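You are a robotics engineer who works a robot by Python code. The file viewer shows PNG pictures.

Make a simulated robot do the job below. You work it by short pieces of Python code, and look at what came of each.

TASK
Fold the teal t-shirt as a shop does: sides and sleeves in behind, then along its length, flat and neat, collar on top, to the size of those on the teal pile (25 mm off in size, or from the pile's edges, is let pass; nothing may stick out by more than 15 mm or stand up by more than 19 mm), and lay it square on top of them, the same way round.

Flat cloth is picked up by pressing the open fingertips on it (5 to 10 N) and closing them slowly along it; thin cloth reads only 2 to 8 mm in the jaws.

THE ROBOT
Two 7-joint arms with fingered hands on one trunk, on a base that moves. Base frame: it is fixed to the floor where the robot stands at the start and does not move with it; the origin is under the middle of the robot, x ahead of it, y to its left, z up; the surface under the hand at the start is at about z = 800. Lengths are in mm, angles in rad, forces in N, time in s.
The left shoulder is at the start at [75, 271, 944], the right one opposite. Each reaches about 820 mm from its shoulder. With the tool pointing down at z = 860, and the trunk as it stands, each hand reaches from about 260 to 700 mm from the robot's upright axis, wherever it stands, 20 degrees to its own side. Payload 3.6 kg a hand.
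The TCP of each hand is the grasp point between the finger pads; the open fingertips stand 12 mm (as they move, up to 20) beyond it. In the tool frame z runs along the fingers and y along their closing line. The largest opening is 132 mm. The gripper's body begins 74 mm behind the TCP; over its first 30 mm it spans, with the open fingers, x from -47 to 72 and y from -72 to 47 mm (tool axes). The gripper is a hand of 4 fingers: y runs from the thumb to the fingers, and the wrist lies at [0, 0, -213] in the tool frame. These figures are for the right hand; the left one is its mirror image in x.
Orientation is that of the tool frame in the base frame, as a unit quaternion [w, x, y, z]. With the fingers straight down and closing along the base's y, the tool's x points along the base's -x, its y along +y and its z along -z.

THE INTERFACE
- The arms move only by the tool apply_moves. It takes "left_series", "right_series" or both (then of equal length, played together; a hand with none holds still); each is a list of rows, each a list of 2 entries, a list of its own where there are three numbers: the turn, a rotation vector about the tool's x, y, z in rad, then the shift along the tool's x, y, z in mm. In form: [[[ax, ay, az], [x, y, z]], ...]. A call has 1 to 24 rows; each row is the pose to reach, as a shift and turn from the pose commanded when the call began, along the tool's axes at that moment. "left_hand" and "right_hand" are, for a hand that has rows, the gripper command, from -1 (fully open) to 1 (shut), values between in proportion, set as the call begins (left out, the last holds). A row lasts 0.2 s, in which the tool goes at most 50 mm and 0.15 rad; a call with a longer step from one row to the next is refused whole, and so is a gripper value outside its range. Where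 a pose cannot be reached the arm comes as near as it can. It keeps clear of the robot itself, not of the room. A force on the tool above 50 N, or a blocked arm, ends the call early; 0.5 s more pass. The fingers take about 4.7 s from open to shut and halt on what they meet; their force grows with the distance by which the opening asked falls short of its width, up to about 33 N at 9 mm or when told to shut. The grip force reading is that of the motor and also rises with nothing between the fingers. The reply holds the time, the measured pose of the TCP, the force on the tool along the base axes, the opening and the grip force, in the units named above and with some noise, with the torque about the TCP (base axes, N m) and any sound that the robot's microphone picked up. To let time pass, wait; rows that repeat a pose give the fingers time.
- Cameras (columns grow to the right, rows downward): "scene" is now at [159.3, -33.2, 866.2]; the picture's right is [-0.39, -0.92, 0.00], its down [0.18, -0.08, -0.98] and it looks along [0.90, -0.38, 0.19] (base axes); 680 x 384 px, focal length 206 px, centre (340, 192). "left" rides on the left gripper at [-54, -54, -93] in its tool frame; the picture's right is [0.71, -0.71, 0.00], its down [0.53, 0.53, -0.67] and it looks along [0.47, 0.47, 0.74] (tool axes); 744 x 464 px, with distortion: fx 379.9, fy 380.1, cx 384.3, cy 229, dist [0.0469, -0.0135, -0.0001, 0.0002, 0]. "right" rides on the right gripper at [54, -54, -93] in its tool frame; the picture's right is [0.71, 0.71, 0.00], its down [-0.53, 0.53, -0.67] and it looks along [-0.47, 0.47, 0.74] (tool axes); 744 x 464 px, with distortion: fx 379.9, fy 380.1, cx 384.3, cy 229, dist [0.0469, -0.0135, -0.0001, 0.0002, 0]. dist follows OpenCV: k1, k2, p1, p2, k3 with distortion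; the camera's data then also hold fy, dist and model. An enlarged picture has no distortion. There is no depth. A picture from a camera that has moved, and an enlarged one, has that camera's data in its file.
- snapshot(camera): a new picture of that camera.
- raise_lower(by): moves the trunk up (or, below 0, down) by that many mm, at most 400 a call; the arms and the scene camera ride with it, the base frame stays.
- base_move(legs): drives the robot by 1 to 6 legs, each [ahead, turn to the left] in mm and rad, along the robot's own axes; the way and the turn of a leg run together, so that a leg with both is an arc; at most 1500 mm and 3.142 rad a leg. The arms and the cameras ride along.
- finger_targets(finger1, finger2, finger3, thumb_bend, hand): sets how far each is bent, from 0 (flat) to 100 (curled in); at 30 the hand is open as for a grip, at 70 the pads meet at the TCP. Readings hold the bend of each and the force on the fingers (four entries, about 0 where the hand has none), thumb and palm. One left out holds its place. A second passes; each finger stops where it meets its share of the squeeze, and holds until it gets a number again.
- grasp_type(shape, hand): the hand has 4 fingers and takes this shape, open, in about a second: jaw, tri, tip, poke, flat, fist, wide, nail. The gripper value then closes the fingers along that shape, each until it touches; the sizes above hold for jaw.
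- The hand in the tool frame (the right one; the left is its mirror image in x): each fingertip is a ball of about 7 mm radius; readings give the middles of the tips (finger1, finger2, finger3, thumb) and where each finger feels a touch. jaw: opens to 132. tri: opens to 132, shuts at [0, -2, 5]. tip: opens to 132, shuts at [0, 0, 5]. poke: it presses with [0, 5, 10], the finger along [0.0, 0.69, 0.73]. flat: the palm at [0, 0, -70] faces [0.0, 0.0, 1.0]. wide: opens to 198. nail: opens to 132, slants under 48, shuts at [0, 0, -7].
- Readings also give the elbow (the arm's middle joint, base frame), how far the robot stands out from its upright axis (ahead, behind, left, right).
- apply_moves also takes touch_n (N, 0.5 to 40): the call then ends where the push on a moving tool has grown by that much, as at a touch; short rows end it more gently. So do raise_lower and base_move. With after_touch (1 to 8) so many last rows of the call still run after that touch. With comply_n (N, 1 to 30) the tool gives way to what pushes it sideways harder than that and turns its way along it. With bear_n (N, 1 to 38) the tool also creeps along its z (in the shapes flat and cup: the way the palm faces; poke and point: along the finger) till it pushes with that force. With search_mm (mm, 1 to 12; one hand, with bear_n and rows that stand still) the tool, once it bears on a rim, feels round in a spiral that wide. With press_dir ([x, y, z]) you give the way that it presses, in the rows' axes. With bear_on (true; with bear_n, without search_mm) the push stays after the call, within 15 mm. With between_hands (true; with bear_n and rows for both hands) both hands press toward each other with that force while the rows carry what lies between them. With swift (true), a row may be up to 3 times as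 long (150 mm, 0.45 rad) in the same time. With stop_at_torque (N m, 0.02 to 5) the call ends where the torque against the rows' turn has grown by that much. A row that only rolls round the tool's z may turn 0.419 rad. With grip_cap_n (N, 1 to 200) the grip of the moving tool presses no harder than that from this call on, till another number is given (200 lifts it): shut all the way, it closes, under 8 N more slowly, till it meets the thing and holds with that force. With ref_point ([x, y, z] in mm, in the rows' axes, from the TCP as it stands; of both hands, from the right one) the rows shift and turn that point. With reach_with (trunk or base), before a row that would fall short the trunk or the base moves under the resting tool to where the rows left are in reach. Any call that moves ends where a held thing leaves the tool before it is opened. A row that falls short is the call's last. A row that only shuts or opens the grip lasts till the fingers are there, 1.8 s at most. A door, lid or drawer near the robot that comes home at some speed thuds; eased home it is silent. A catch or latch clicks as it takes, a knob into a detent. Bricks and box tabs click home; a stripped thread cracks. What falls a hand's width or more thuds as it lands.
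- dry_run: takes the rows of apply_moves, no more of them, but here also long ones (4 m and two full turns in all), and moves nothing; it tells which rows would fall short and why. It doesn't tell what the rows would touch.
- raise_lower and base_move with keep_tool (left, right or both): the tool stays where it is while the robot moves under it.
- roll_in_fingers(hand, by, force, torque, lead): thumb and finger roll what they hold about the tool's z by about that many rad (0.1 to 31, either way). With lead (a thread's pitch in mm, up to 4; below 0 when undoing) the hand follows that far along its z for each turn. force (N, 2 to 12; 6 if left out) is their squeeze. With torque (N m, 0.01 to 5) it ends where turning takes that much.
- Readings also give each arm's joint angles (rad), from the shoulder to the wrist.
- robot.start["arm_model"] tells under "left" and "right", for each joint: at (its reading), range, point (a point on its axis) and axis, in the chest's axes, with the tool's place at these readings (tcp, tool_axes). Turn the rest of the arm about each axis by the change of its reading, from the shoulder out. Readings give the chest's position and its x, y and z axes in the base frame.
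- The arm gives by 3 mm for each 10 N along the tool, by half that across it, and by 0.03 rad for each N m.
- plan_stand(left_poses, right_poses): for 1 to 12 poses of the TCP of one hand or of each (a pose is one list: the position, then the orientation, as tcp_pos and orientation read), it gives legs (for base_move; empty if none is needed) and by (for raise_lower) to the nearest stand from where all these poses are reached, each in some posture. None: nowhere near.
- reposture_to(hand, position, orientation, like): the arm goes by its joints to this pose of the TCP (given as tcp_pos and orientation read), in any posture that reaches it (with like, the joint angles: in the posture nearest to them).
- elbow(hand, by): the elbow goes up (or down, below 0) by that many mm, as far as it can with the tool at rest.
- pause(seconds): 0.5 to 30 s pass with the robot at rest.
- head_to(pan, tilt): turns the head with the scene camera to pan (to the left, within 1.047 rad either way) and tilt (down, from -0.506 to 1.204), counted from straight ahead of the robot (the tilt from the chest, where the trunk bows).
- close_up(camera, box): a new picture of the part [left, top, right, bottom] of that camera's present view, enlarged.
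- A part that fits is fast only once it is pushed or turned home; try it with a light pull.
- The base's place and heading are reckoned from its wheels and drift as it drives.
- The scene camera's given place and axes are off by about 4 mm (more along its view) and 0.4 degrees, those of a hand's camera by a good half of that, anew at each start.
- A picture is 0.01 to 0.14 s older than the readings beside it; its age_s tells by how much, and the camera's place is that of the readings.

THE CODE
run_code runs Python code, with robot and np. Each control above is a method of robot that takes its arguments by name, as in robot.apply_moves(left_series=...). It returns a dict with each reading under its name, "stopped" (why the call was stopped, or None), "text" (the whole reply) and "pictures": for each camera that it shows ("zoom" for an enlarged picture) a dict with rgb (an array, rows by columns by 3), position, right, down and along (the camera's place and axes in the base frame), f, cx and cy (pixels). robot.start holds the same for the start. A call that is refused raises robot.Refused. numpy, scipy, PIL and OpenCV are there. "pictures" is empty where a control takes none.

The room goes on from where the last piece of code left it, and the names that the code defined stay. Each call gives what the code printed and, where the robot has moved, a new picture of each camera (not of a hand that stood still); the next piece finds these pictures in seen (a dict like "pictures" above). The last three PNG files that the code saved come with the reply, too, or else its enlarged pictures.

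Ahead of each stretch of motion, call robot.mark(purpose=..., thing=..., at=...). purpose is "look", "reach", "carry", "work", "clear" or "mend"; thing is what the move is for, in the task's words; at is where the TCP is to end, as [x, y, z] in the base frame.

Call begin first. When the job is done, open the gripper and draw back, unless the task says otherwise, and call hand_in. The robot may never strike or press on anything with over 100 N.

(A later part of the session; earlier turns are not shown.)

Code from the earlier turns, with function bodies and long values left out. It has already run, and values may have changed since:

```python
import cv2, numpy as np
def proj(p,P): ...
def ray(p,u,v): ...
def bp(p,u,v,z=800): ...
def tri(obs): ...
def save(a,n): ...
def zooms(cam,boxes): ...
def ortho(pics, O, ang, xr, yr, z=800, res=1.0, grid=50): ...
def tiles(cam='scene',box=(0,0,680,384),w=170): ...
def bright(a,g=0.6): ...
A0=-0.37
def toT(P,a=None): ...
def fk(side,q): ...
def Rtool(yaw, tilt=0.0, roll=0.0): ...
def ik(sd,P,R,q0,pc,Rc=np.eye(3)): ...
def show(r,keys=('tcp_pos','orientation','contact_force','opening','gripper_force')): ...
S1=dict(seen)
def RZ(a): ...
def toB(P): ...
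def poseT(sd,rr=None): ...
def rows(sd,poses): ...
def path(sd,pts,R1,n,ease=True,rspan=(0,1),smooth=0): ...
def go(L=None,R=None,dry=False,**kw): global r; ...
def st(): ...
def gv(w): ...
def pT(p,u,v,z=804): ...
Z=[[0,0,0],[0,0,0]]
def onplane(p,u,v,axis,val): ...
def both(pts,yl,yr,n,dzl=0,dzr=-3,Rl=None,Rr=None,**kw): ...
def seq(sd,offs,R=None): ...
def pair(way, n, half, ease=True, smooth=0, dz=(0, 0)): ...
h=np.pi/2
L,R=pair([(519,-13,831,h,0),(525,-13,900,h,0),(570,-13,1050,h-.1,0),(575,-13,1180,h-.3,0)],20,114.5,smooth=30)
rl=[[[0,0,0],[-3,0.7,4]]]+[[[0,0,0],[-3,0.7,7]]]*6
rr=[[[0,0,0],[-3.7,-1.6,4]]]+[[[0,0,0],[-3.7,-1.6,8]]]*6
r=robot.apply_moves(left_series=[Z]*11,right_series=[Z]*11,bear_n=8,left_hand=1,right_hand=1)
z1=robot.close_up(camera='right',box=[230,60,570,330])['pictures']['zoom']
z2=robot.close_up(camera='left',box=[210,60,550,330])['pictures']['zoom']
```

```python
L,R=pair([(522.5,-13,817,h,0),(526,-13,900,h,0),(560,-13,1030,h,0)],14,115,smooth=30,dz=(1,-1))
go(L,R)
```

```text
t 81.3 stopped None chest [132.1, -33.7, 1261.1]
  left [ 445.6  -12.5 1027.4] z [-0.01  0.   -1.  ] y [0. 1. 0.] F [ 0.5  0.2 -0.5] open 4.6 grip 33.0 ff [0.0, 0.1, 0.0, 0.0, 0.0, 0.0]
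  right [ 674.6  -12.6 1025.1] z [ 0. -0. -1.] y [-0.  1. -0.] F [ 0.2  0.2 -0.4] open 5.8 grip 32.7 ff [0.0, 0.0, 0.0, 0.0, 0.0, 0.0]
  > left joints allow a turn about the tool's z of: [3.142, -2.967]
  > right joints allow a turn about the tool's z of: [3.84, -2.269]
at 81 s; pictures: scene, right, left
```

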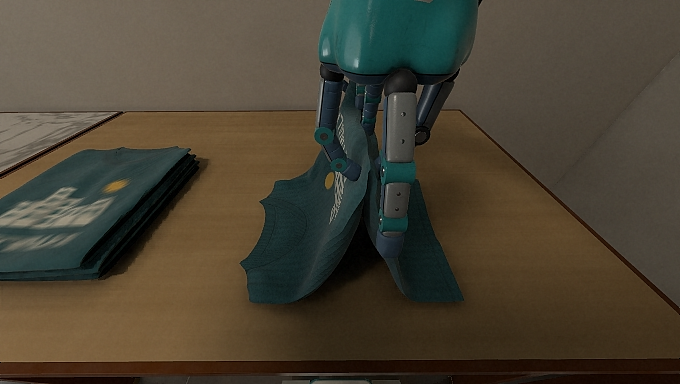

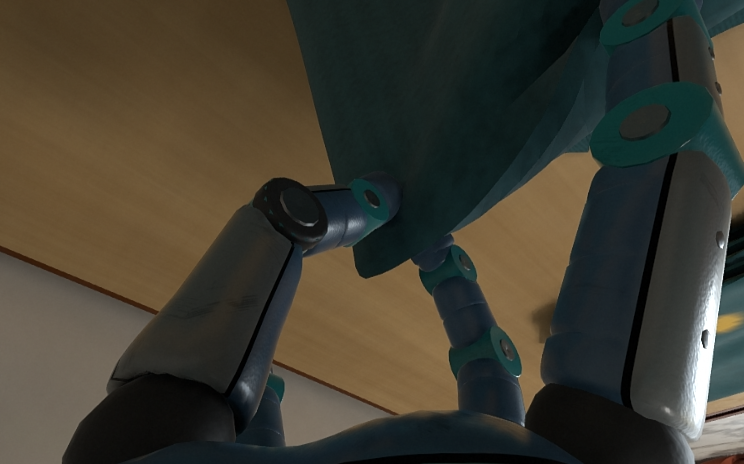

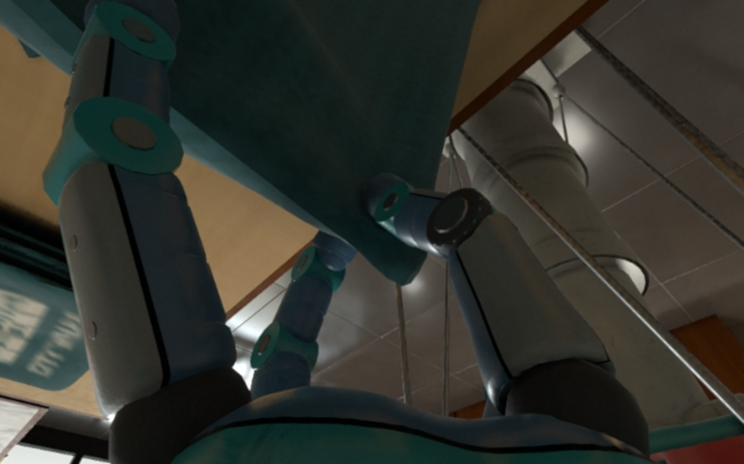

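```python
zt=robot.close_up(camera='scene',box=[240,170,470,320])['pictures']['zoom']
L,R=pair([(560,-13,1028,h,0),(566,-13,1120,h,0),(566,-13,1185,h,0)],14,115,smooth=30,dz=(1,-1))
go(L,R,dry=True)
go(L,R)
z1=robot.close_up(camera='scene',box=[230,40,490,310])['pictures']['zoom']
save(np.hstack([bright(zt['rgb'],.45),bright(z1['rgb'],.45)]),'a.png')
```

```text
every row is in reach
left fingertips at the last pose, as now bent (base frame): [[486.0, -202.0, 1183.0], [421.0, -159.0, 1182.0], [345.0, -148.0, 1182.0], [415.0, -175.0, 1182.0]]
right fingertips at the last pose, as now bent (base frame): [[560.0, -230.0, 1180.0], [636.0, -244.0, 1180.0], [706.0, -288.0, 1181.0], [631.0, -259.0, 1180.0]]
t 84.7 stopped None chest [132.1, -33.7, 1261.0]
  left [ 451.   -13.2 1186.5] z [ 0.  0. -1.] y [0.01 1.   0.  ] F [ 0.3  0.2 -0.6] open 4.6 grip 32.9 ff [0.0, 0.0, 0.1, 0.1, 0.1, 0.1]
  right [ 681.7  -12.7 1183.9] z [ 0. -0. -1.] y [ 0.  1. -0.] F [ 0.3 -0.1 -0.4] open 5.8 grip 33.0 ff [0.1, 0.0, 0.1, 0.1, 0.1, 0.0]
  > left joints allow a turn about the tool's z of: [3.142, -3.84]
  > right joints allow a turn about the tool's z of: [3.665, -2.269]
at 85 s; pictures: scene, right, left, a.png
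```

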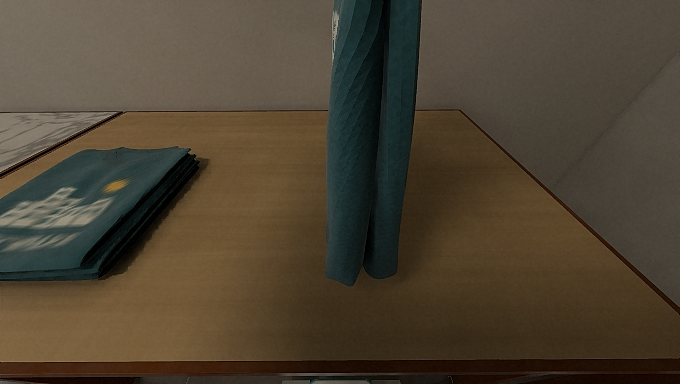

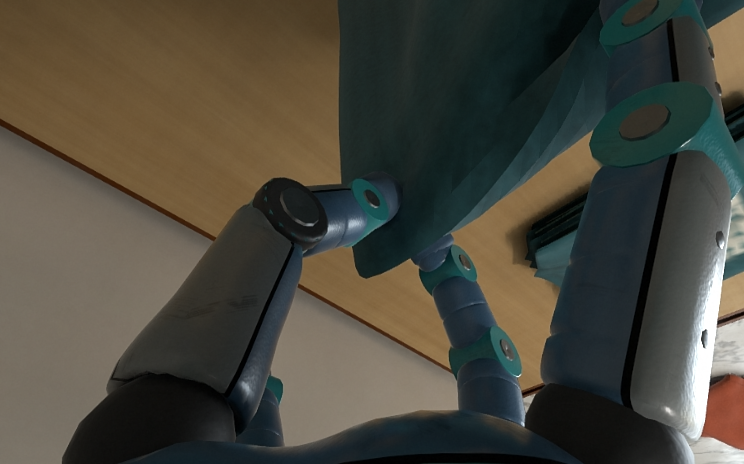

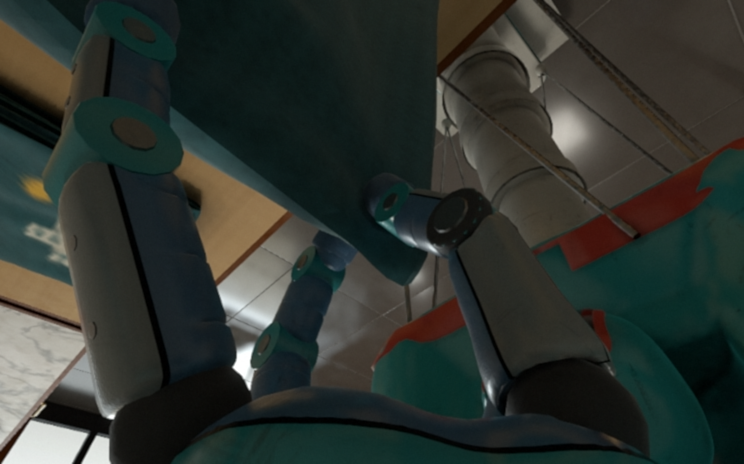

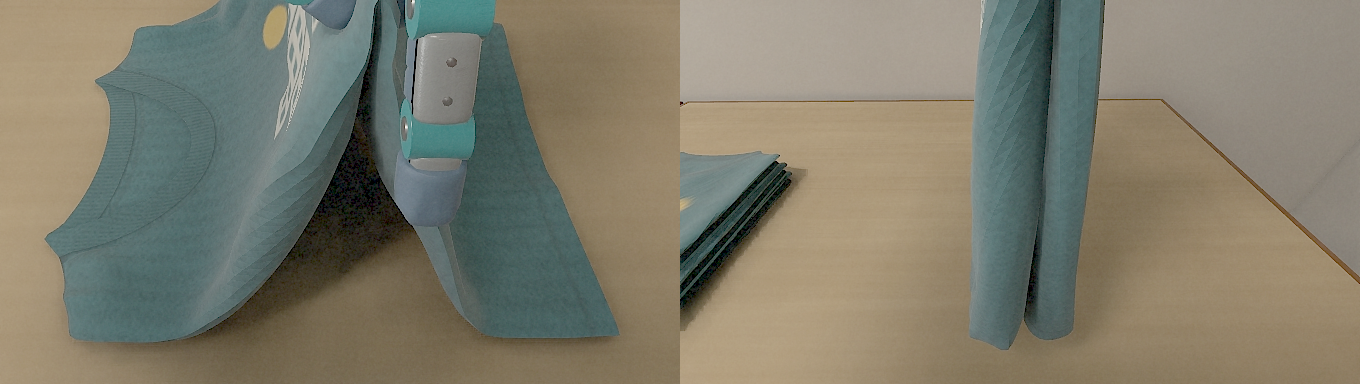

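```python
S4=dict(seen)
LB=seen['left']
# the two front rods and their feet, from this picture and the earlier left pictures
print('foot L',tri([(LB,441,76),(S1['left'],423,32)]))
for (u,v) in[(632,236),(700,160)]:
    for z in(1000,1030,1060): print((u,v),z,toT(bp(LB,u,v,z)).round())
print('rod top L (S1)',[toT(bp(S1['left'],455,195,z)).round() for z in(1000,1030,1060)])
print(toT([r['robot x, y, heading'][0],r['robot x, y, heading'][1],0]),r['stands out'])
def sim(legs,x,y,a):
    out=[]
    for s_,t in legs:
        for i in range(50):
            a+=t/100;x+=s_/50*np.cos(a);y+=s_/50*np.sin(a);a+=t/100
        out.append((round(x),round(y),round(a,2)))
    return out
print(sim([[-70,0.8],[0,0.77],[505,0],[0,-0.6],[80,-0.97]],131,18,0))
```

```text
foot L (array([ 454.70835444, -199.66142333, 1221.05092246]), [np.float64(37.48456926648252), np.float64(37.48456926648255)])
(632, 236) 1000 [ 149.  -54. 1000.]
(632, 236) 1030 [ 187.  -55. 1030.]
(632, 236) 1060 [ 226.  -57. 1060.]
(700, 160) 1000 [ 197. -128. 1000.]
(700, 160) 1030 [ 230. -121. 1030.]
(700, 160) 1060 [ 263. -115. 1060.]
rod top L (S1) [array([ 219.,  172., 1000.]), array([ 238.,  162., 1030.]), array([ 256.,  152., 1060.])]
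[131.41364064  18.47119524   0.        ] [640.0, 260.0, 340.0, 350.0]
[(68, -9, 0.8), (68, -9, 1.57), (69, 496, 1.57), (69, 496, 0.97), (137, 532, 0.0)]
at 85 s; pictures: none, as the robot has not moved
```

```python
legs=[[-70,0.8],[25,0.77],[468,0],[25,-0.6],[62,-0.97]]
print(sim(legs,131,18,0))
robot.mark(purpose="carry", thing="teal t-shirt to the teal pile", at=toB([685,510,1235]).round().tolist())
r=robot.raise_lower(by=50);st()
r=robot.base_move(legs=legs);st()
print(toT([r['robot x, y, heading'][0],r['robot x, y, heading'][1],0]),r['robot x, y, heading'][2]-A0)
```

```text
[(68, -9, 0.8), (77, 14, 1.57), (78, 482, 1.57), (85, 506, 0.97), (138, 533, 0.0)]
t 86.1 stopped None chest [132.0, -33.9, 1309.6]
  left [ 451.   -12.9 1236.1] z [-0.  0. -1.] y [0.01 1.   0.  ] F [ 0.8  0.3 -1.2] open 4.6 grip 32.9 ff [0.0, 0.0, 0.0, 0.1, 0.0, 0.0]
  right [ 682.9  -13.2 1233.2] z [-0. -0. -1.] y [ 0.  1. -0.] F [-0.1  0.1 -0.6] open 5.8 grip 33.4 ff [0.1, 0.0, 0.0, 0.0, 0.1, 0.1]
t 98.0 stopped None chest [335.9, 467.7, 1309.5]
  left [ 459.1  527.1 1236.5] z [ 0.  0. -1.] y [0.01 1.   0.  ] F [ 0.3  0.6 -0.8] open 4.1 grip 32.6 ff [0.1, 0.0, 0.0, 0.0, 0.0, 0.0]
  right [ 691.1  526.3 1233.7] z [ 0. -0. -1.] y [ 0.  1. -0.] F [ 0.1  0.3 -0.6] open 5.3 grip 33.0 ff [0.1, 0.1, 0.0, 0.0, 0.0, 0.0]
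[142.55908825 556.08319194   0.        ] 0.0040000000000000036
at 98 s; pictures: scene, right, left
```

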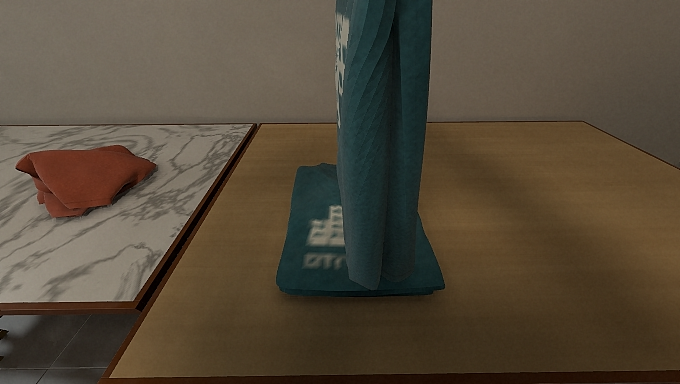

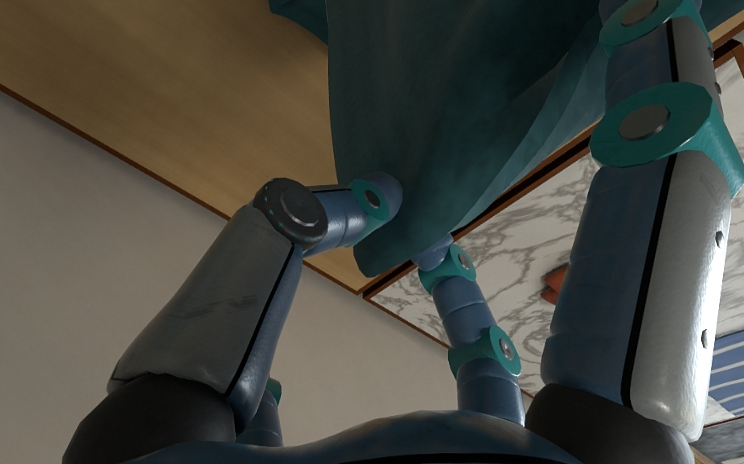

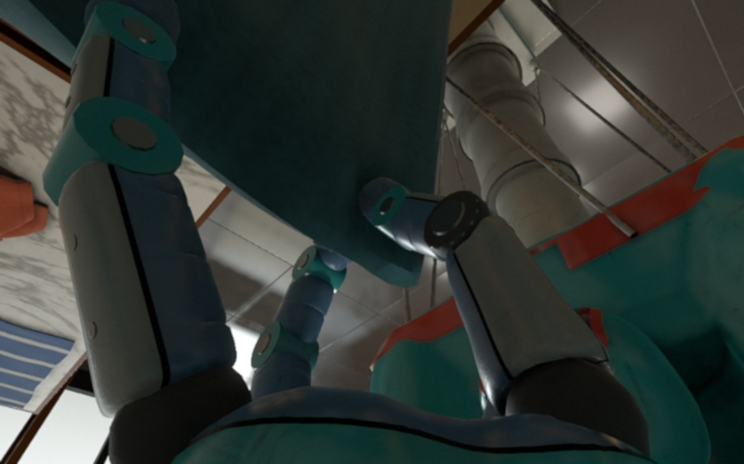

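```python
S5=dict(seen)
T5=tiles(box=(230,140,500,384),w=140)
o1,_=ortho([seen['scene']]+T5,(0,0),A0,(320,860),(340,780),z=852,res=0.7)
o2,_=ortho([seen['scene']]+T5,(0,0),A0,(320,860),(340,780),z=800,res=0.7)
save(np.hstack([o1,o2]),'o1.png')
z1=robot.close_up(camera='scene',box=[260,190,460,310])['pictures']['zoom']
save(bright(z1['rgb'],.5),'a.png')
sc=seen['scene']
print('table near edge',pT(sc,112,378,800),pT(sc,670,371,800),'far',pT(sc,259,124,800),pT(sc,583,121,800))
print('old', pT(S1['scene'],5,361,800),pT(S1['scene'],675,358,800),pT(S1['scene'],123,112,800),pT(S1['scene'],460,110,800))
```

```text
table near edge [336.1 879.6 800. ] [343.8  82.7 800. ] far [1150.9  906.7  800. ] [1181.6 -515.   800. ]
old [337.2 449.8 800. ] [ 341.7 -420.   800. ] [1147.1  923.9  800. ] [1171.5 -492.3  800. ]
at 101 s; pictures: o1.png, a.png
```

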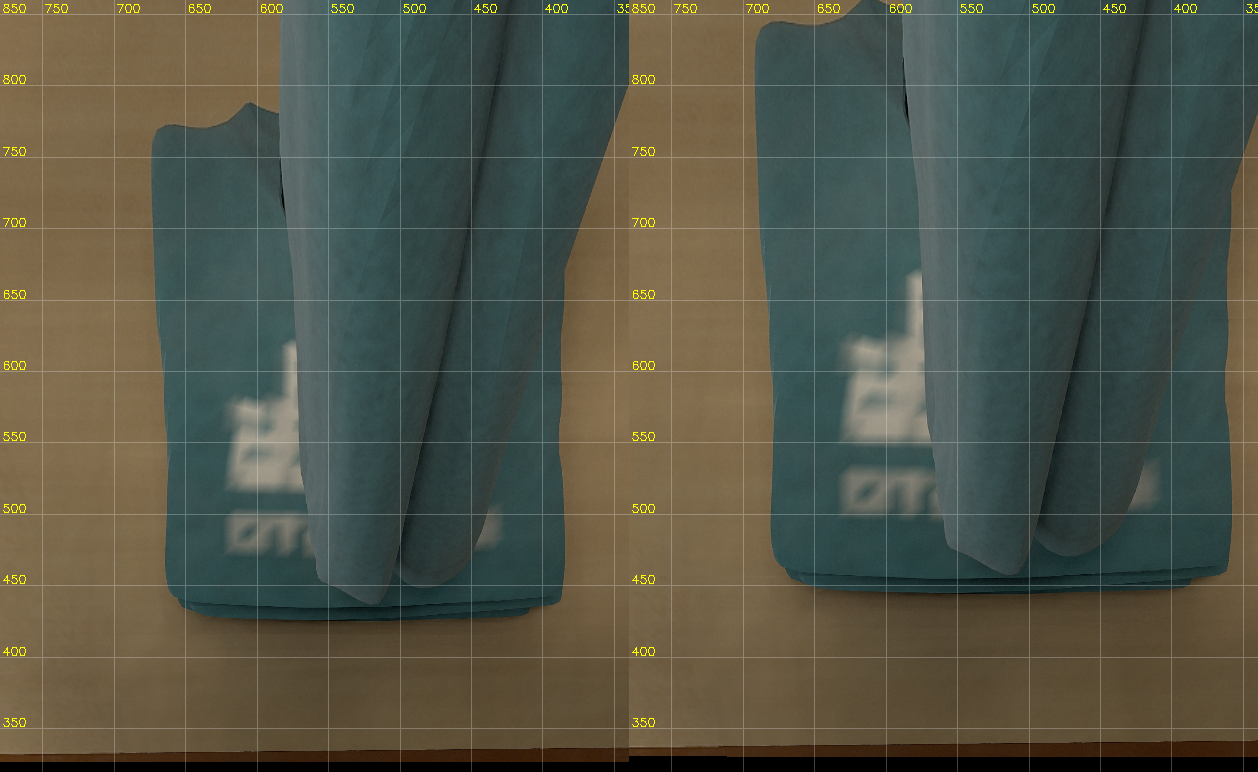

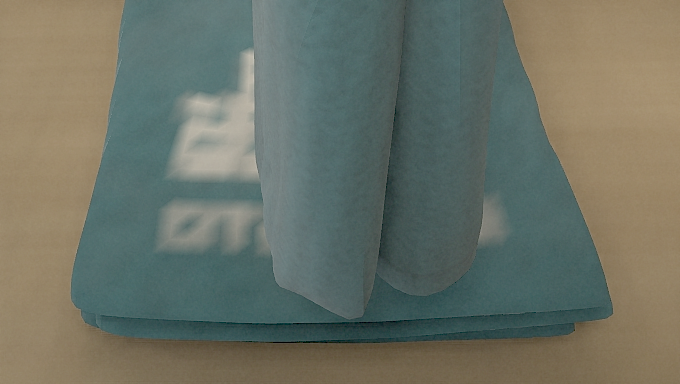

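```python
robot.mark(purpose="carry", thing="teal t-shirt onto the teal pile", at=toB([470,410,885]).round().tolist())
L,R=pair([(575,527,1235,h,0),(620,527,1238,h*0.5,0.1),(730,528,1236,0.12,0.38),(795,529,1228,0.01,0.5)],24,115,smooth=60,dz=(1.5,-1.5))
go(L,R,dry=True)
```

```text
every row is in reach
left fingertips at the last pose, as now bent (base frame): [[949.0, 241.0, 1225.0], [990.0, 306.0, 1233.0], [1002.0, 382.0, 1225.0], [976.0, 311.0, 1226.0]]
right fingertips at the last pose, as now bent (base frame): [[921.0, 169.0, 1223.0], [906.0, 93.0, 1229.0], [863.0, 20.0, 1225.0], [893.0, 98.0, 1222.0]]
at 101 s; pictures: scene
```

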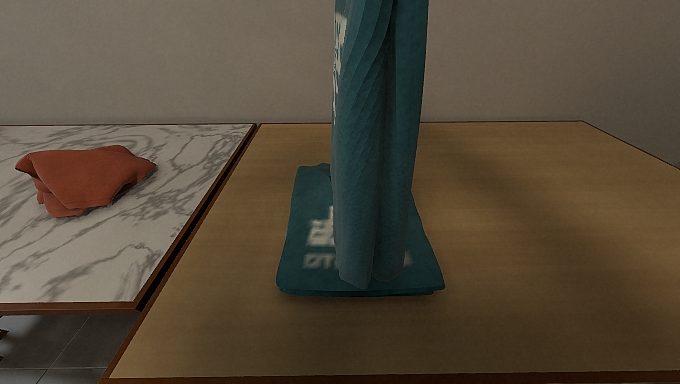

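```python
go(L,R)
print(r['left_joint angles'],r['right_joint angles'])
z1=robot.close_up(camera='scene',box=[250,0,470,200])['pictures']['zoom']
z2=robot.close_up(camera='scene',box=[280,110,440,200])['pictures']['zoom']
save(np.vstack([bright(z1['rgb'],.5),bright(z2['rgb'],.5)]),'a.png')
```

```text
t 106.2 stopped None chest [336.8, 467.2, 1309.6]
  left [ 795.2  643.8 1227.8] z [ 0.48  0.   -0.88] y [0.88 0.01 0.48] F [-0.3  0.1 -0.6] open 4.0 grip 33.4 ff [0.0, 0.1, 0.0, 0.0, 0.1, 0.0]
  right [ 797.2  414.5 1226.3] z [ 0.48  0.   -0.88] y [0.88 0.01 0.48] F [ 0.7  0.5 -1. ] open 4.6 grip 33.3 ff [0.0, 0.0, 0.0, 0.1, 0.0, 0.1]
  > left joints allow a turn about the tool's z of: [0.698, -5.585]
  > right joints allow a turn about the tool's z of: [2.793, -3.84]
[1.717, 0.494, -1.332, 1.038, -1.784, 1.335, -2.204] [1.492, 0.569, -0.955, 1.161, 1.077, -1.511, 0.813]
at 107 s; pictures: scene, right, left, a.png
```

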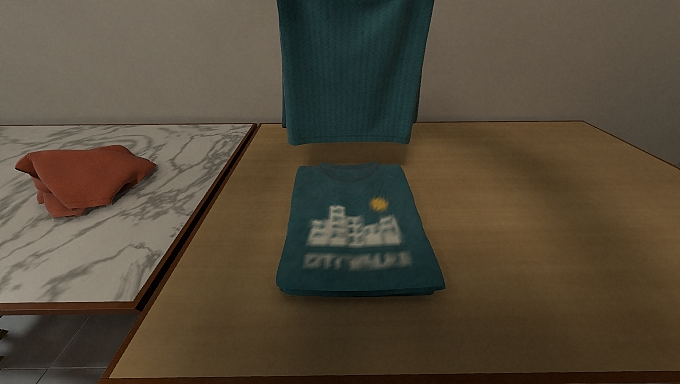

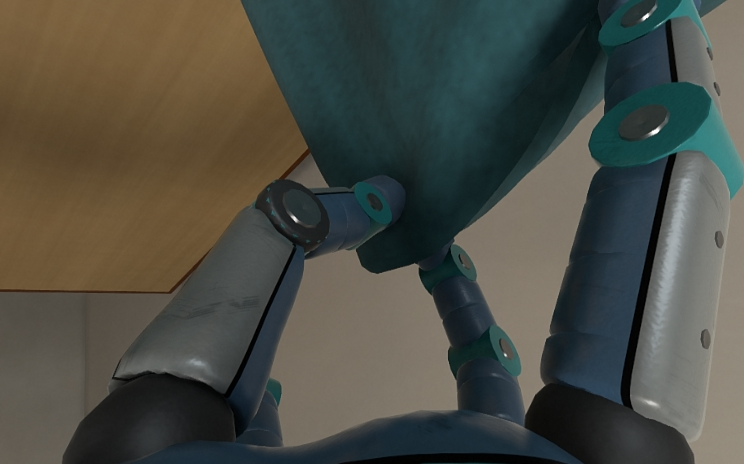

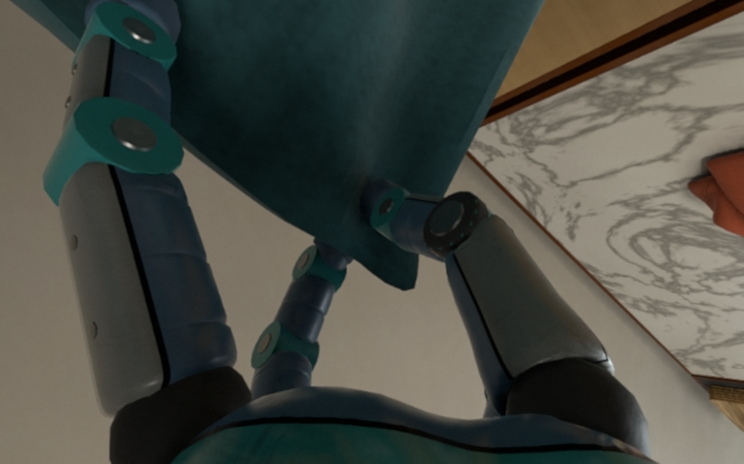

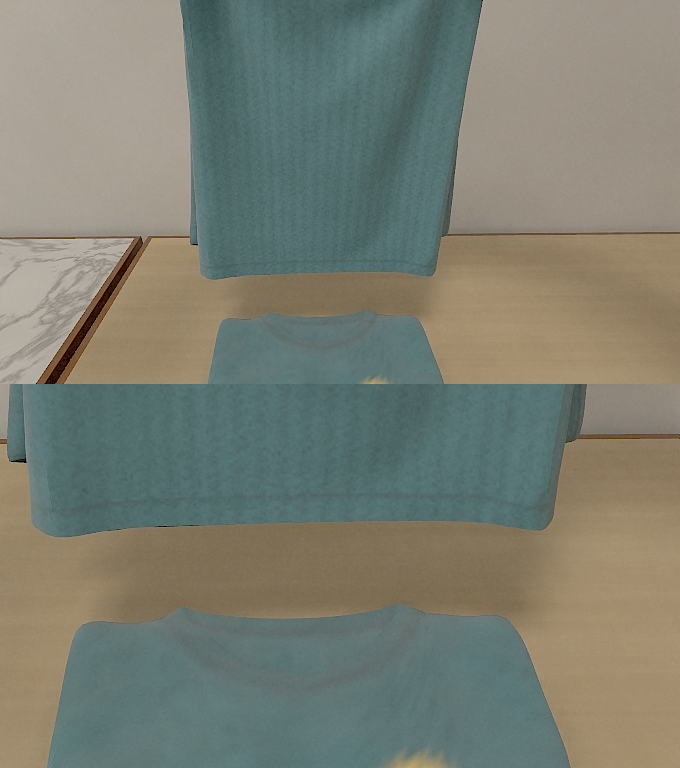

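```python
for X in(760,780,800,820,840):
    print(X,'hemL',onplane(z2,31,140,0,X),'hemR',onplane(z2,553,130,0,X),'mid',onplane(z2,300,140,0,X),'| shL',onplane(z2,8,76,0,X),'shR',onplane(z2,582,54,0,X))
sc=seen['scene']
print('top edge',[onplane(sc,u,0,0,805) for u in(277,434)])
print('pile',pT(z2,183,224,848),pT(z2,402,219,848),pT(z2,80,240,856),pT(z2,510,234,856))
T6=tiles(box=(230,140,500,320),w=140);S6=dict(seen)
o1,_=ortho([seen['scene']]+T6,(0,0),A0,(380,860),(340,720),z=853,res=0.6)
save(o1,'o1.png')
```

```text
760 hemL [760.  688.5 930.8] hemR [760.  385.4 937.4] mid [760.  531.5 930.8] | shL [760.  694.4 970.4] shR [760.  380.3 983.1]
780 hemL [780.  694.3 919.5] hemR [780.  377.9 926.3] mid [780.  530.4 919.5] | shL [780.  700.3 960.8] shR [780.  372.5 974. ]
800 hemL [800.  700.  908.1] hemR [800.  370.3 915.2] mid [800.  529.3 908.1] | shL [800.  706.3 951.1] shR [800.  364.8 965. ]
820 hemL [820.  705.7 896.7] hemR [820.  362.8 904.1] mid [820.  528.1 896.8] | shL [820.  712.3 941.5] shR [820.  357.  955.9]
840 hemL [840.  711.5 885.4] hemR [840.  355.3 893.1] mid [840.  527.  885.4] | shL [840.  718.3 931.9] shR [840.  349.2 946.8]
top edge [array([ 805. ,  670.1, 1189.8]), array([ 805. ,  390.4, 1189.8])]
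pile [793.9 606.5 848. ] [799.9 457.6 848. ] [764.6 670.8 856. ] [771.3 391.7 856. ]
at 109 s; pictures: o1.png
```

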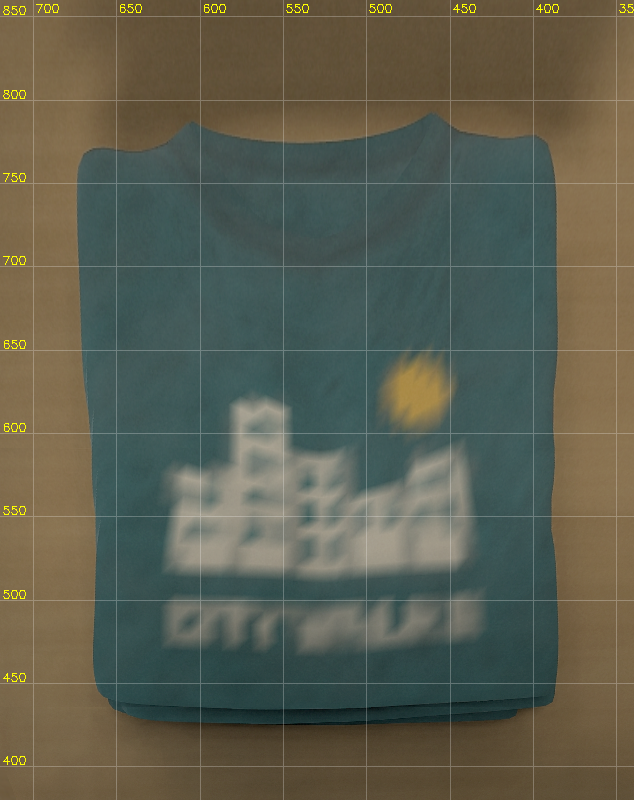

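```python
print(r['left_fingertips'],r['right_fingertips'])
print('at lift 213: collar',pT(zt,70,337,812),pT(zt,137,30,812),'hem',pT(zt,618,335,810),pT(zt,500,25,810))
def pose2(cx,cy,z,half,tilt,roll,gam,yaw=0.01):
    e=np.array([-np.sin(yaw),np.cos(yaw),0]);c=np.array([cx,cy,z])
    return (c+half*e+[0,0,1],Rtool(yaw,tilt,-roll)@RZ(gam)),(c-half*e-[0,0,1],Rtool(yaw,tilt,roll)@RZ(gam))
def pair2(way,n,ease=True,smooth=0):
    W=np.array(way,float);D=np.diff(W,axis=0)
    d=np.r_[0,np.cumsum(np.sqrt((D[:,:4]**2).sum(1)+((150*D[:,4:])**2).sum(1))+1e-6)]
    v=np.minimum(1,np.minimum(np.arange(1,n+1),np.arange(n,0,-1))/3.) if ease else np.ones(n);t=np.cumsum(v)/v.sum()
    L=[];R=[]
    for u in t:
        w=min(smooth,u*d[-1],(1-u)*d[-1]);ss=u*d[-1]+np.linspace(-w,w,9)
        a,b=pose2(*[np.interp(ss,d,W[:,i]).mean() for i in range(W.shape[1])]);L.append(a);R.append(b)
    return L,R
def spheres(sd,P,R):
    s_=-1 if sd=='left' else 1;S=[]
    def chain(pts,rad):
        for a,b,ra,rb in zip(pts[:-1],pts[1:],rad[:-1],rad[1:]):
            for t in np.linspace(0,1,8):S.append((*(np.array(a)*(1-t)+np.array(b)*t),ra*(1-t)+rb*t))
    for k in(1,-1):
        chain([(k*38,0,-72),(k*63,0,-30),(k*79,0,3)],[13,12,8])
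        chain([(0,k*38,-72),(0,k*48,-22),(0,8+k*8,5)],[13,12,8])
    S+= [(s_*54,-54,-97,26),(0,0,-112,50),(0,0,-160,45),(0,0,-213,65)]
    S=np.array(S);return S[:,:3]@R.T+P,S[:,3]
def gap(a,b):
    A,ra=spheres('left',*a);B,rb=spheres('right',*b)
    return (np.linalg.norm(A[:,None]-B[None],axis=2)-ra[:,None]-rb[None]).min().round(1)
for half in(80,65,50,40,30):
    print(half,[[gap(*pose2(796,529,1227,half,.5,ro,g)) for g in(0,-.25,-.35,-.45)] for ro in(.35,.5,.65)])
L,R=pair2([(796,529,1227,115,.5,0,0),(796,529,1227,90,.5,.3,-.3),(796,529,1230,60,.5,.5,-.35),(796,529,1232,35,.5,.62,-.38)],16)
print([gap(a,b) for a,b in zip(L,R)]);go(L,R,dry=True)
```

```text
[[-76.2, 0.2, 4.1], [-0.5, 16.9, 4.7], [75.2, 0.2, 4.4], [0.0, 2.6, 2.9]] [[75.6, -0.8, 4.1], [0.2, 15.2, 5.7], [-83.4, 0.2, 0.9], [0.4, 1.0, 3.6]]
at lift 213: collar [406.2 152.  812. ] [683.7 176.7 812. ] hem [ 408.5 -169.4  810. ] [ 694.2 -178.1  810. ]
80 [[np.float64(-6.3), np.float64(26.5), np.float64(42.2), np.float64(57.5)], [np.float64(2.6), np.float64(30.1), np.float64(45.4), np.float64(60.8)], [np.float64(14.7), np.float64(36.9), np.float64(51.1), np.float64(66.0)]]
65 [[np.float64(-16.5), np.float64(17.5), np.float64(31.4), np.float64(30.9)], [np.float64(-15.7), np.float64(20.7), np.float64(35.3), np.float64(38.9)], [np.float64(-13.9), np.float64(24.0), np.float64(39.2), np.float64(49.3)]]
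50 [[np.float64(-21.0), np.float64(8.5), np.float64(4.9), np.float64(1.5)], [np.float64(-19.4), np.float64(12.7), np.float64(13.3), np.float64(9.4)], [np.float64(-17.0), np.float64(16.7), np.float64(24.6), np.float64(20.0)]]
40 [[np.float64(-21.2), np.float64(-6.2), np.float64(-12.6), np.float64(-15.6)], [np.float64(-21.3), np.float64(4.1), np.float64(-2.7), np.float64(-8.8)], [np.float64(-20.0), np.float64(11.9), np.float64(8.6), np.float64(1.7)]]
30 [[np.float64(-26.9), np.float64(-11.0), np.float64(-5.0), np.float64(-12.9)], [np.float64(-21.6), np.float64(2.8), np.float64(-5.6), np.float64(-12.9)], [np.float64(-21.3), np.float64(6.0), np.float64(-3.3), np.float64(-12.1)]]
[np.float64(53.6), np.float64(49.1), np.float64(43.8), np.float64(40.2), np.float64(38.5), np.float64(38.7), np.float64(40.5), np.float64(41.1), np.float64(37.5), np.float64(35.5), np.float64(33.7), np.float64(31.3), np.float64(18.2), np.float64(6.4), np.float64(0.5), np.float64(-2.2)]
every row is in reach
left fingertips at the last pose, as now bent (base frame): [[931.0, 179.0, 1281.0], [963.0, 234.0, 1235.0], [961.0, 290.0, 1182.0], [948.0, 235.0, 1232.0]]
right fingertips at the last pose, as now bent (base frame): [[901.0, 244.0, 1251.0], [935.0, 175.0, 1237.0], [944.0, 97.0, 1205.0], [923.0, 174.0, 1229.0]]
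at 109 s; pictures: scene
```

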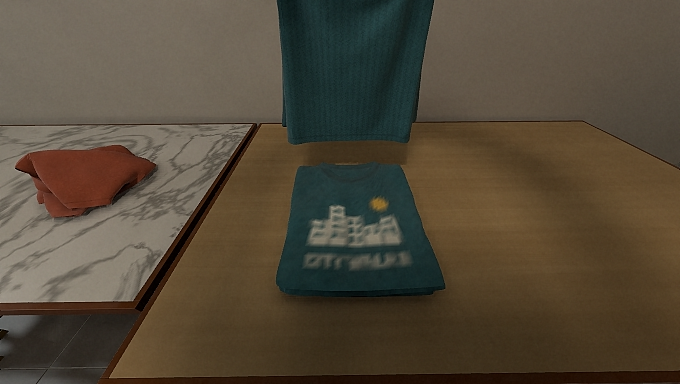

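```python
robot.mark(purpose="mend", thing="teal t-shirt, side folds that opened while hanging", at=toB([796,474,1230]).round().tolist())
r=robot.head_to(pan=0.0,tilt=0.5)
zA=robot.close_up(camera='scene',box=[215,0,505,230])['pictures']['zoom']
L,R=pair2([(796,529,1227,115,.5,0,0),(796,529,1227,92,.5,.28,-.24),(796,529,1230,55,.5,.56,-.28)],12,smooth=15)
print([float(gap(a,b)) for a,b in zip(L,R)])
go(L,R)
zB=robot.close_up(camera='scene',box=[215,0,505,230])['pictures']['zoom']
save(cv2.resize(np.hstack([bright(zA['rgb'],.5)[:,90:590],bright(zB['rgb'],.5)[:,90:590]]),None,fx=1.5,fy=1.5,interpolation=cv2.INTER_CUBIC),'a.png')
```

```text
[53.1, 47.7, 41.3, 37.1, 35.1, 33.0, 29.8, 26.6, 24.5, 22.7, 21.6, 21.1]
t 113.0 stopped None chest [336.9, 467.2, 1309.6]
  left [ 795.1  584.  1231.3] z [ 0.41 -0.53 -0.74] y [0.91 0.24 0.33] F [-0.1  0.4 -0.9] open 4.0 grip 33.0 ff [0.0, 0.0, 0.1, 0.1, 0.0, 0.0]
  right [ 796.1  473.4 1228.7] z [ 0.4   0.53 -0.74] y [0.77 0.24 0.59] F [ 0.8 -0.6 -3.6] open 4.8 grip 32.8 ff [0.1, 0.1, 0.0, 0.0, 0.1, 0.1]
  > left joints allow a turn about the tool's z of: [0.698, -5.061]
  > right joints allow a turn about the tool's z of: [2.793, -3.142]
at 113 s; pictures: scene, right, left, a.png
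```

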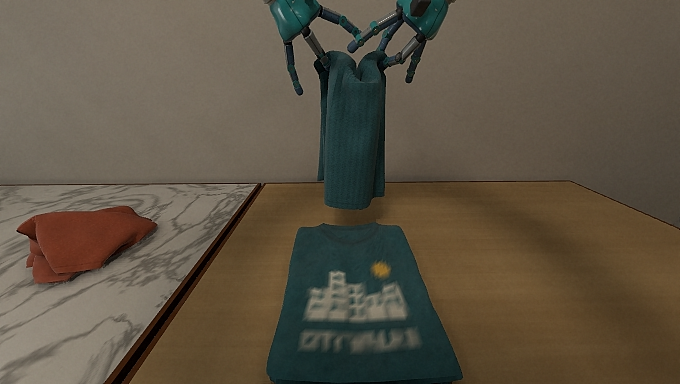

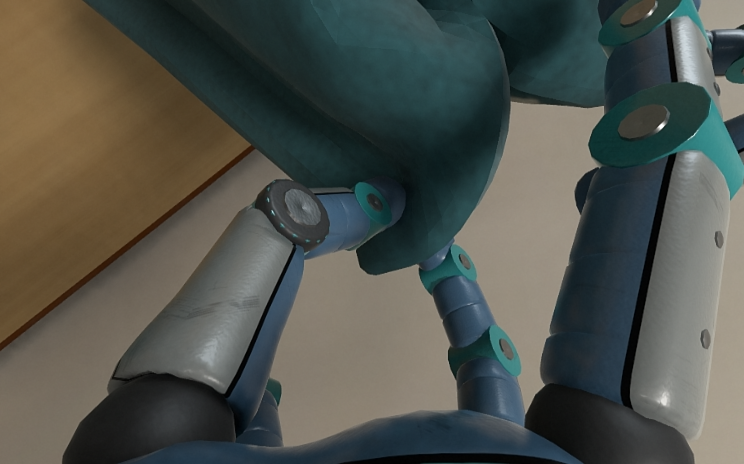

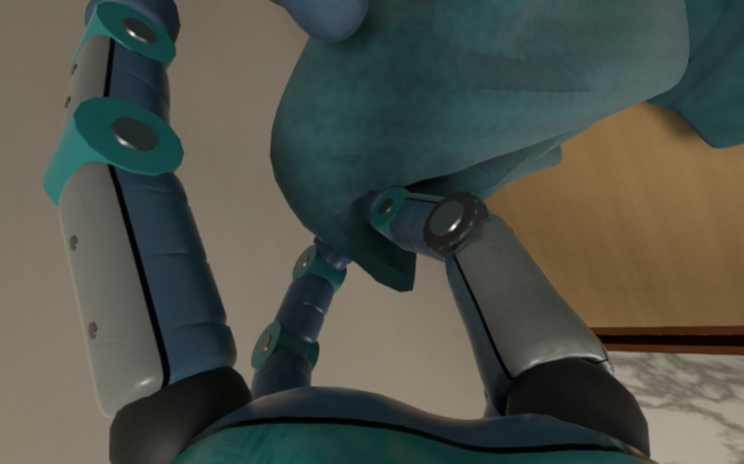

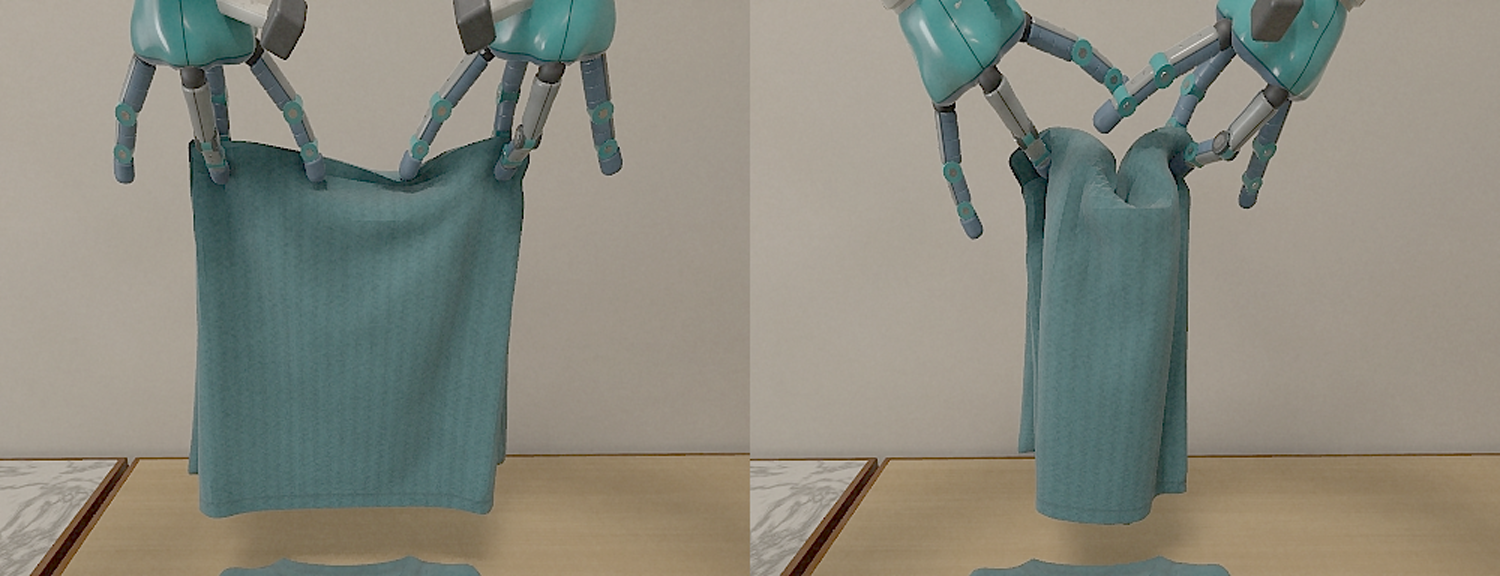

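```python
st()
def view(name='a.png',prev=None):
    z=robot.close_up(camera='scene',box=[215,0,505,230])['pictures']['zoom']
    ims=[bright(p['rgb'],.5)[:,90:590] for p in ([prev] if prev is not None else [])+[z]]
    save(cv2.resize(np.hstack(ims),None,fx=1.5,fy=1.5,interpolation=cv2.INTER_CUBIC),name);return z
L,R=pair2([(796,529,1230,55,.5,.56,-.28),(796,529,1230,80,.5,.56,-.2),(796,529,1230,103,.5,.56,0)],10,smooth=10)
print([float(gap(a,b)) for a,b in zip(L,R)])
go(L,R)
zC=view(prev=zA)
```

```text
t 113.0 stopped None chest [336.9, 467.2, 1309.6]
  left [ 795.1  584.  1231.3] z [ 0.41 -0.53 -0.74] y [0.91 0.24 0.33] F [-0.1  0.4 -0.9] open 4.0 grip 33.0 ff [0.0, 0.0, 0.1, 0.1, 0.0, 0.0]
  right [ 796.1  473.4 1228.7] z [ 0.4   0.53 -0.74] y [0.77 0.24 0.59] F [ 0.8 -0.6 -3.6] open 4.8 grip 32.8 ff [0.1, 0.1, 0.0, 0.0, 0.1, 0.1]
  > left joints allow a turn about the tool's z of: [0.698, -5.061]
  > right joints allow a turn about the tool's z of: [2.793, -3.142]
[21.4, 21.6, 21.8, 22.4, 25.4, 29.6, 35.7, 43.6, 49.7, 53.0]
t 116.3 stopped None chest [336.9, 467.1, 1309.6]
  left [ 794.8  631.  1231.3] z [ 0.41 -0.53 -0.74] y [0.88 0.01 0.48] F [-0.1 -0.  -0.8] open 4.0 grip 33.4 ff [0.0, 0.1, 0.0, 0.1, 0.0, 0.0]
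  right [ 797.6  425.6 1228.7] z [ 0.4   0.54 -0.74] y [0.88 0.01 0.48] F [ 0.8 -0.4 -3.6] open 4.8 grip 33.3 ff [0.1, 0.1, 0.0, 0.0, 0.0, 0.0]
  > left joints allow a turn about the tool's z of: [0.349, -5.585]
  > right joints allow a turn about the tool's z of: [2.618, -3.491]
at 117 s; pictures: scene, right, left, a.png
```

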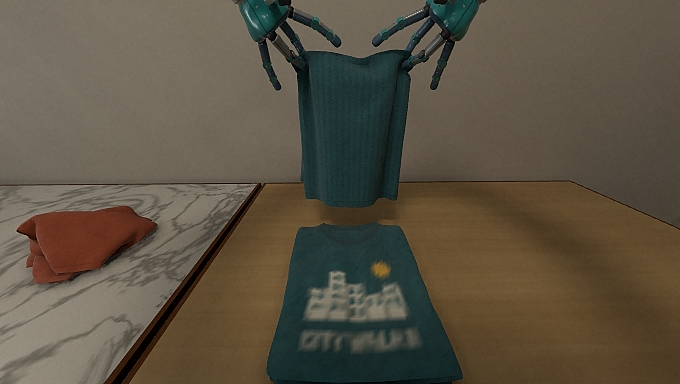

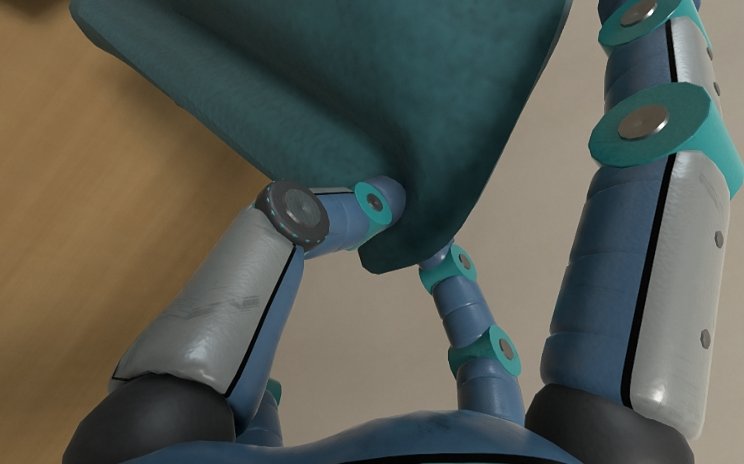

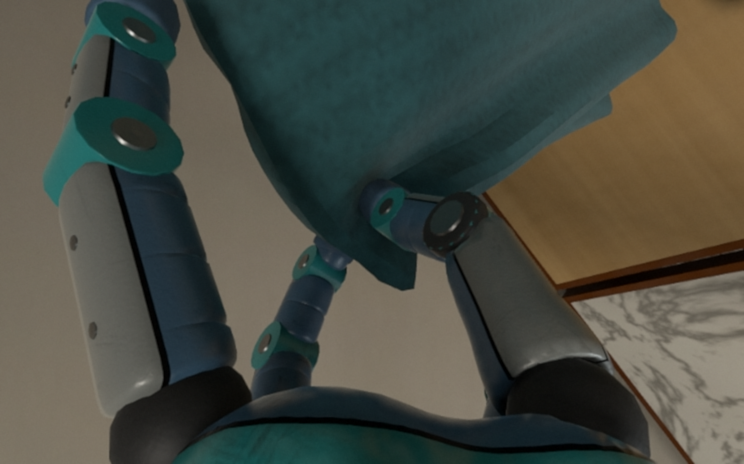

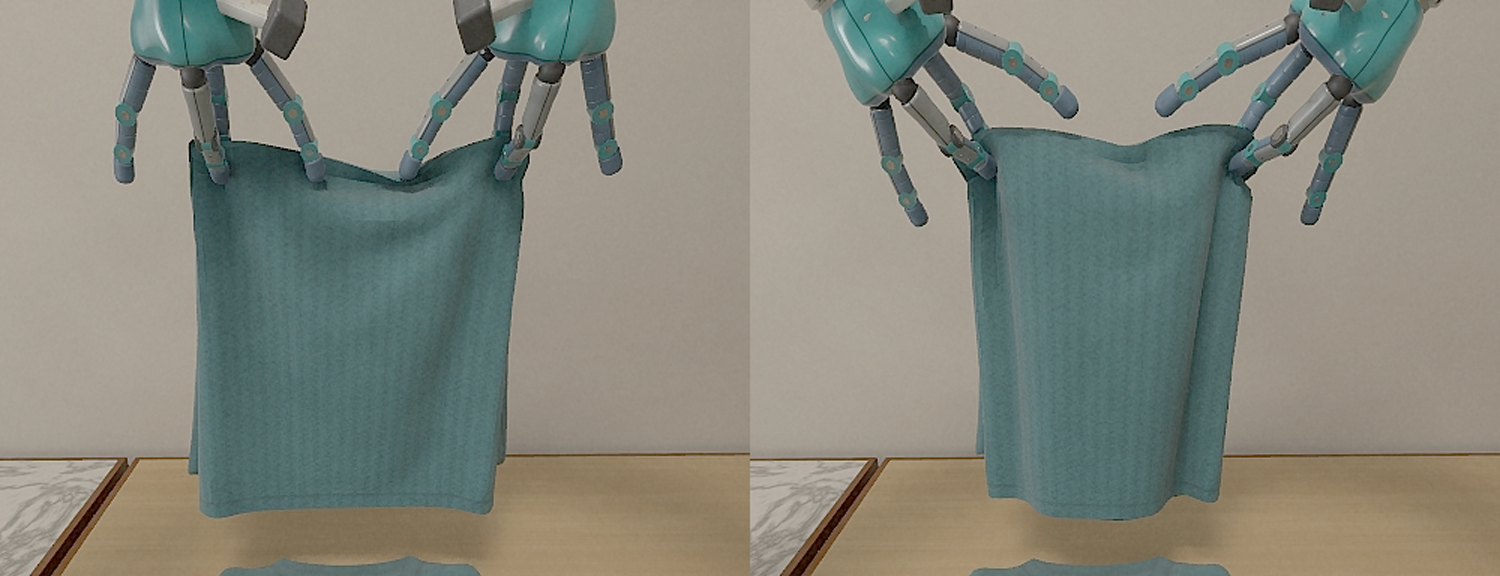

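```python
L,R=pair2([(796,529,1230,103,.5,.56,0),(796,529,1230,114,.5,.5,0)],5)
go(L,R)
zD=view(prev=zC);S7=dict(seen)
```

```text
t 120.4 stopped None chest [336.8, 467.0, 1309.6]
  left [ 794.6  642.6 1230.8] z [ 0.43 -0.47 -0.77] y [0.88 0.01 0.48] F [-0.2 -0.4 -1. ] open 4.0 grip 32.6 ff [0.1, 0.1, 0.0, 0.0, 0.1, 0.0]
  right [ 796.6  415.1 1229.4] z [ 0.42  0.49 -0.77] y [0.88 0.01 0.48] F [ 0.7 -0.2 -3.2] open 4.8 grip 33.1 ff [0.1, 0.0, 0.0, 0.0, 0.0, 0.0]
  > left joints allow a turn about the tool's z of: [0.524, -5.411]
  > right joints allow a turn about the tool's z of: [3.142, -3.491]
at 121 s; pictures: scene, right, left, a.png
```

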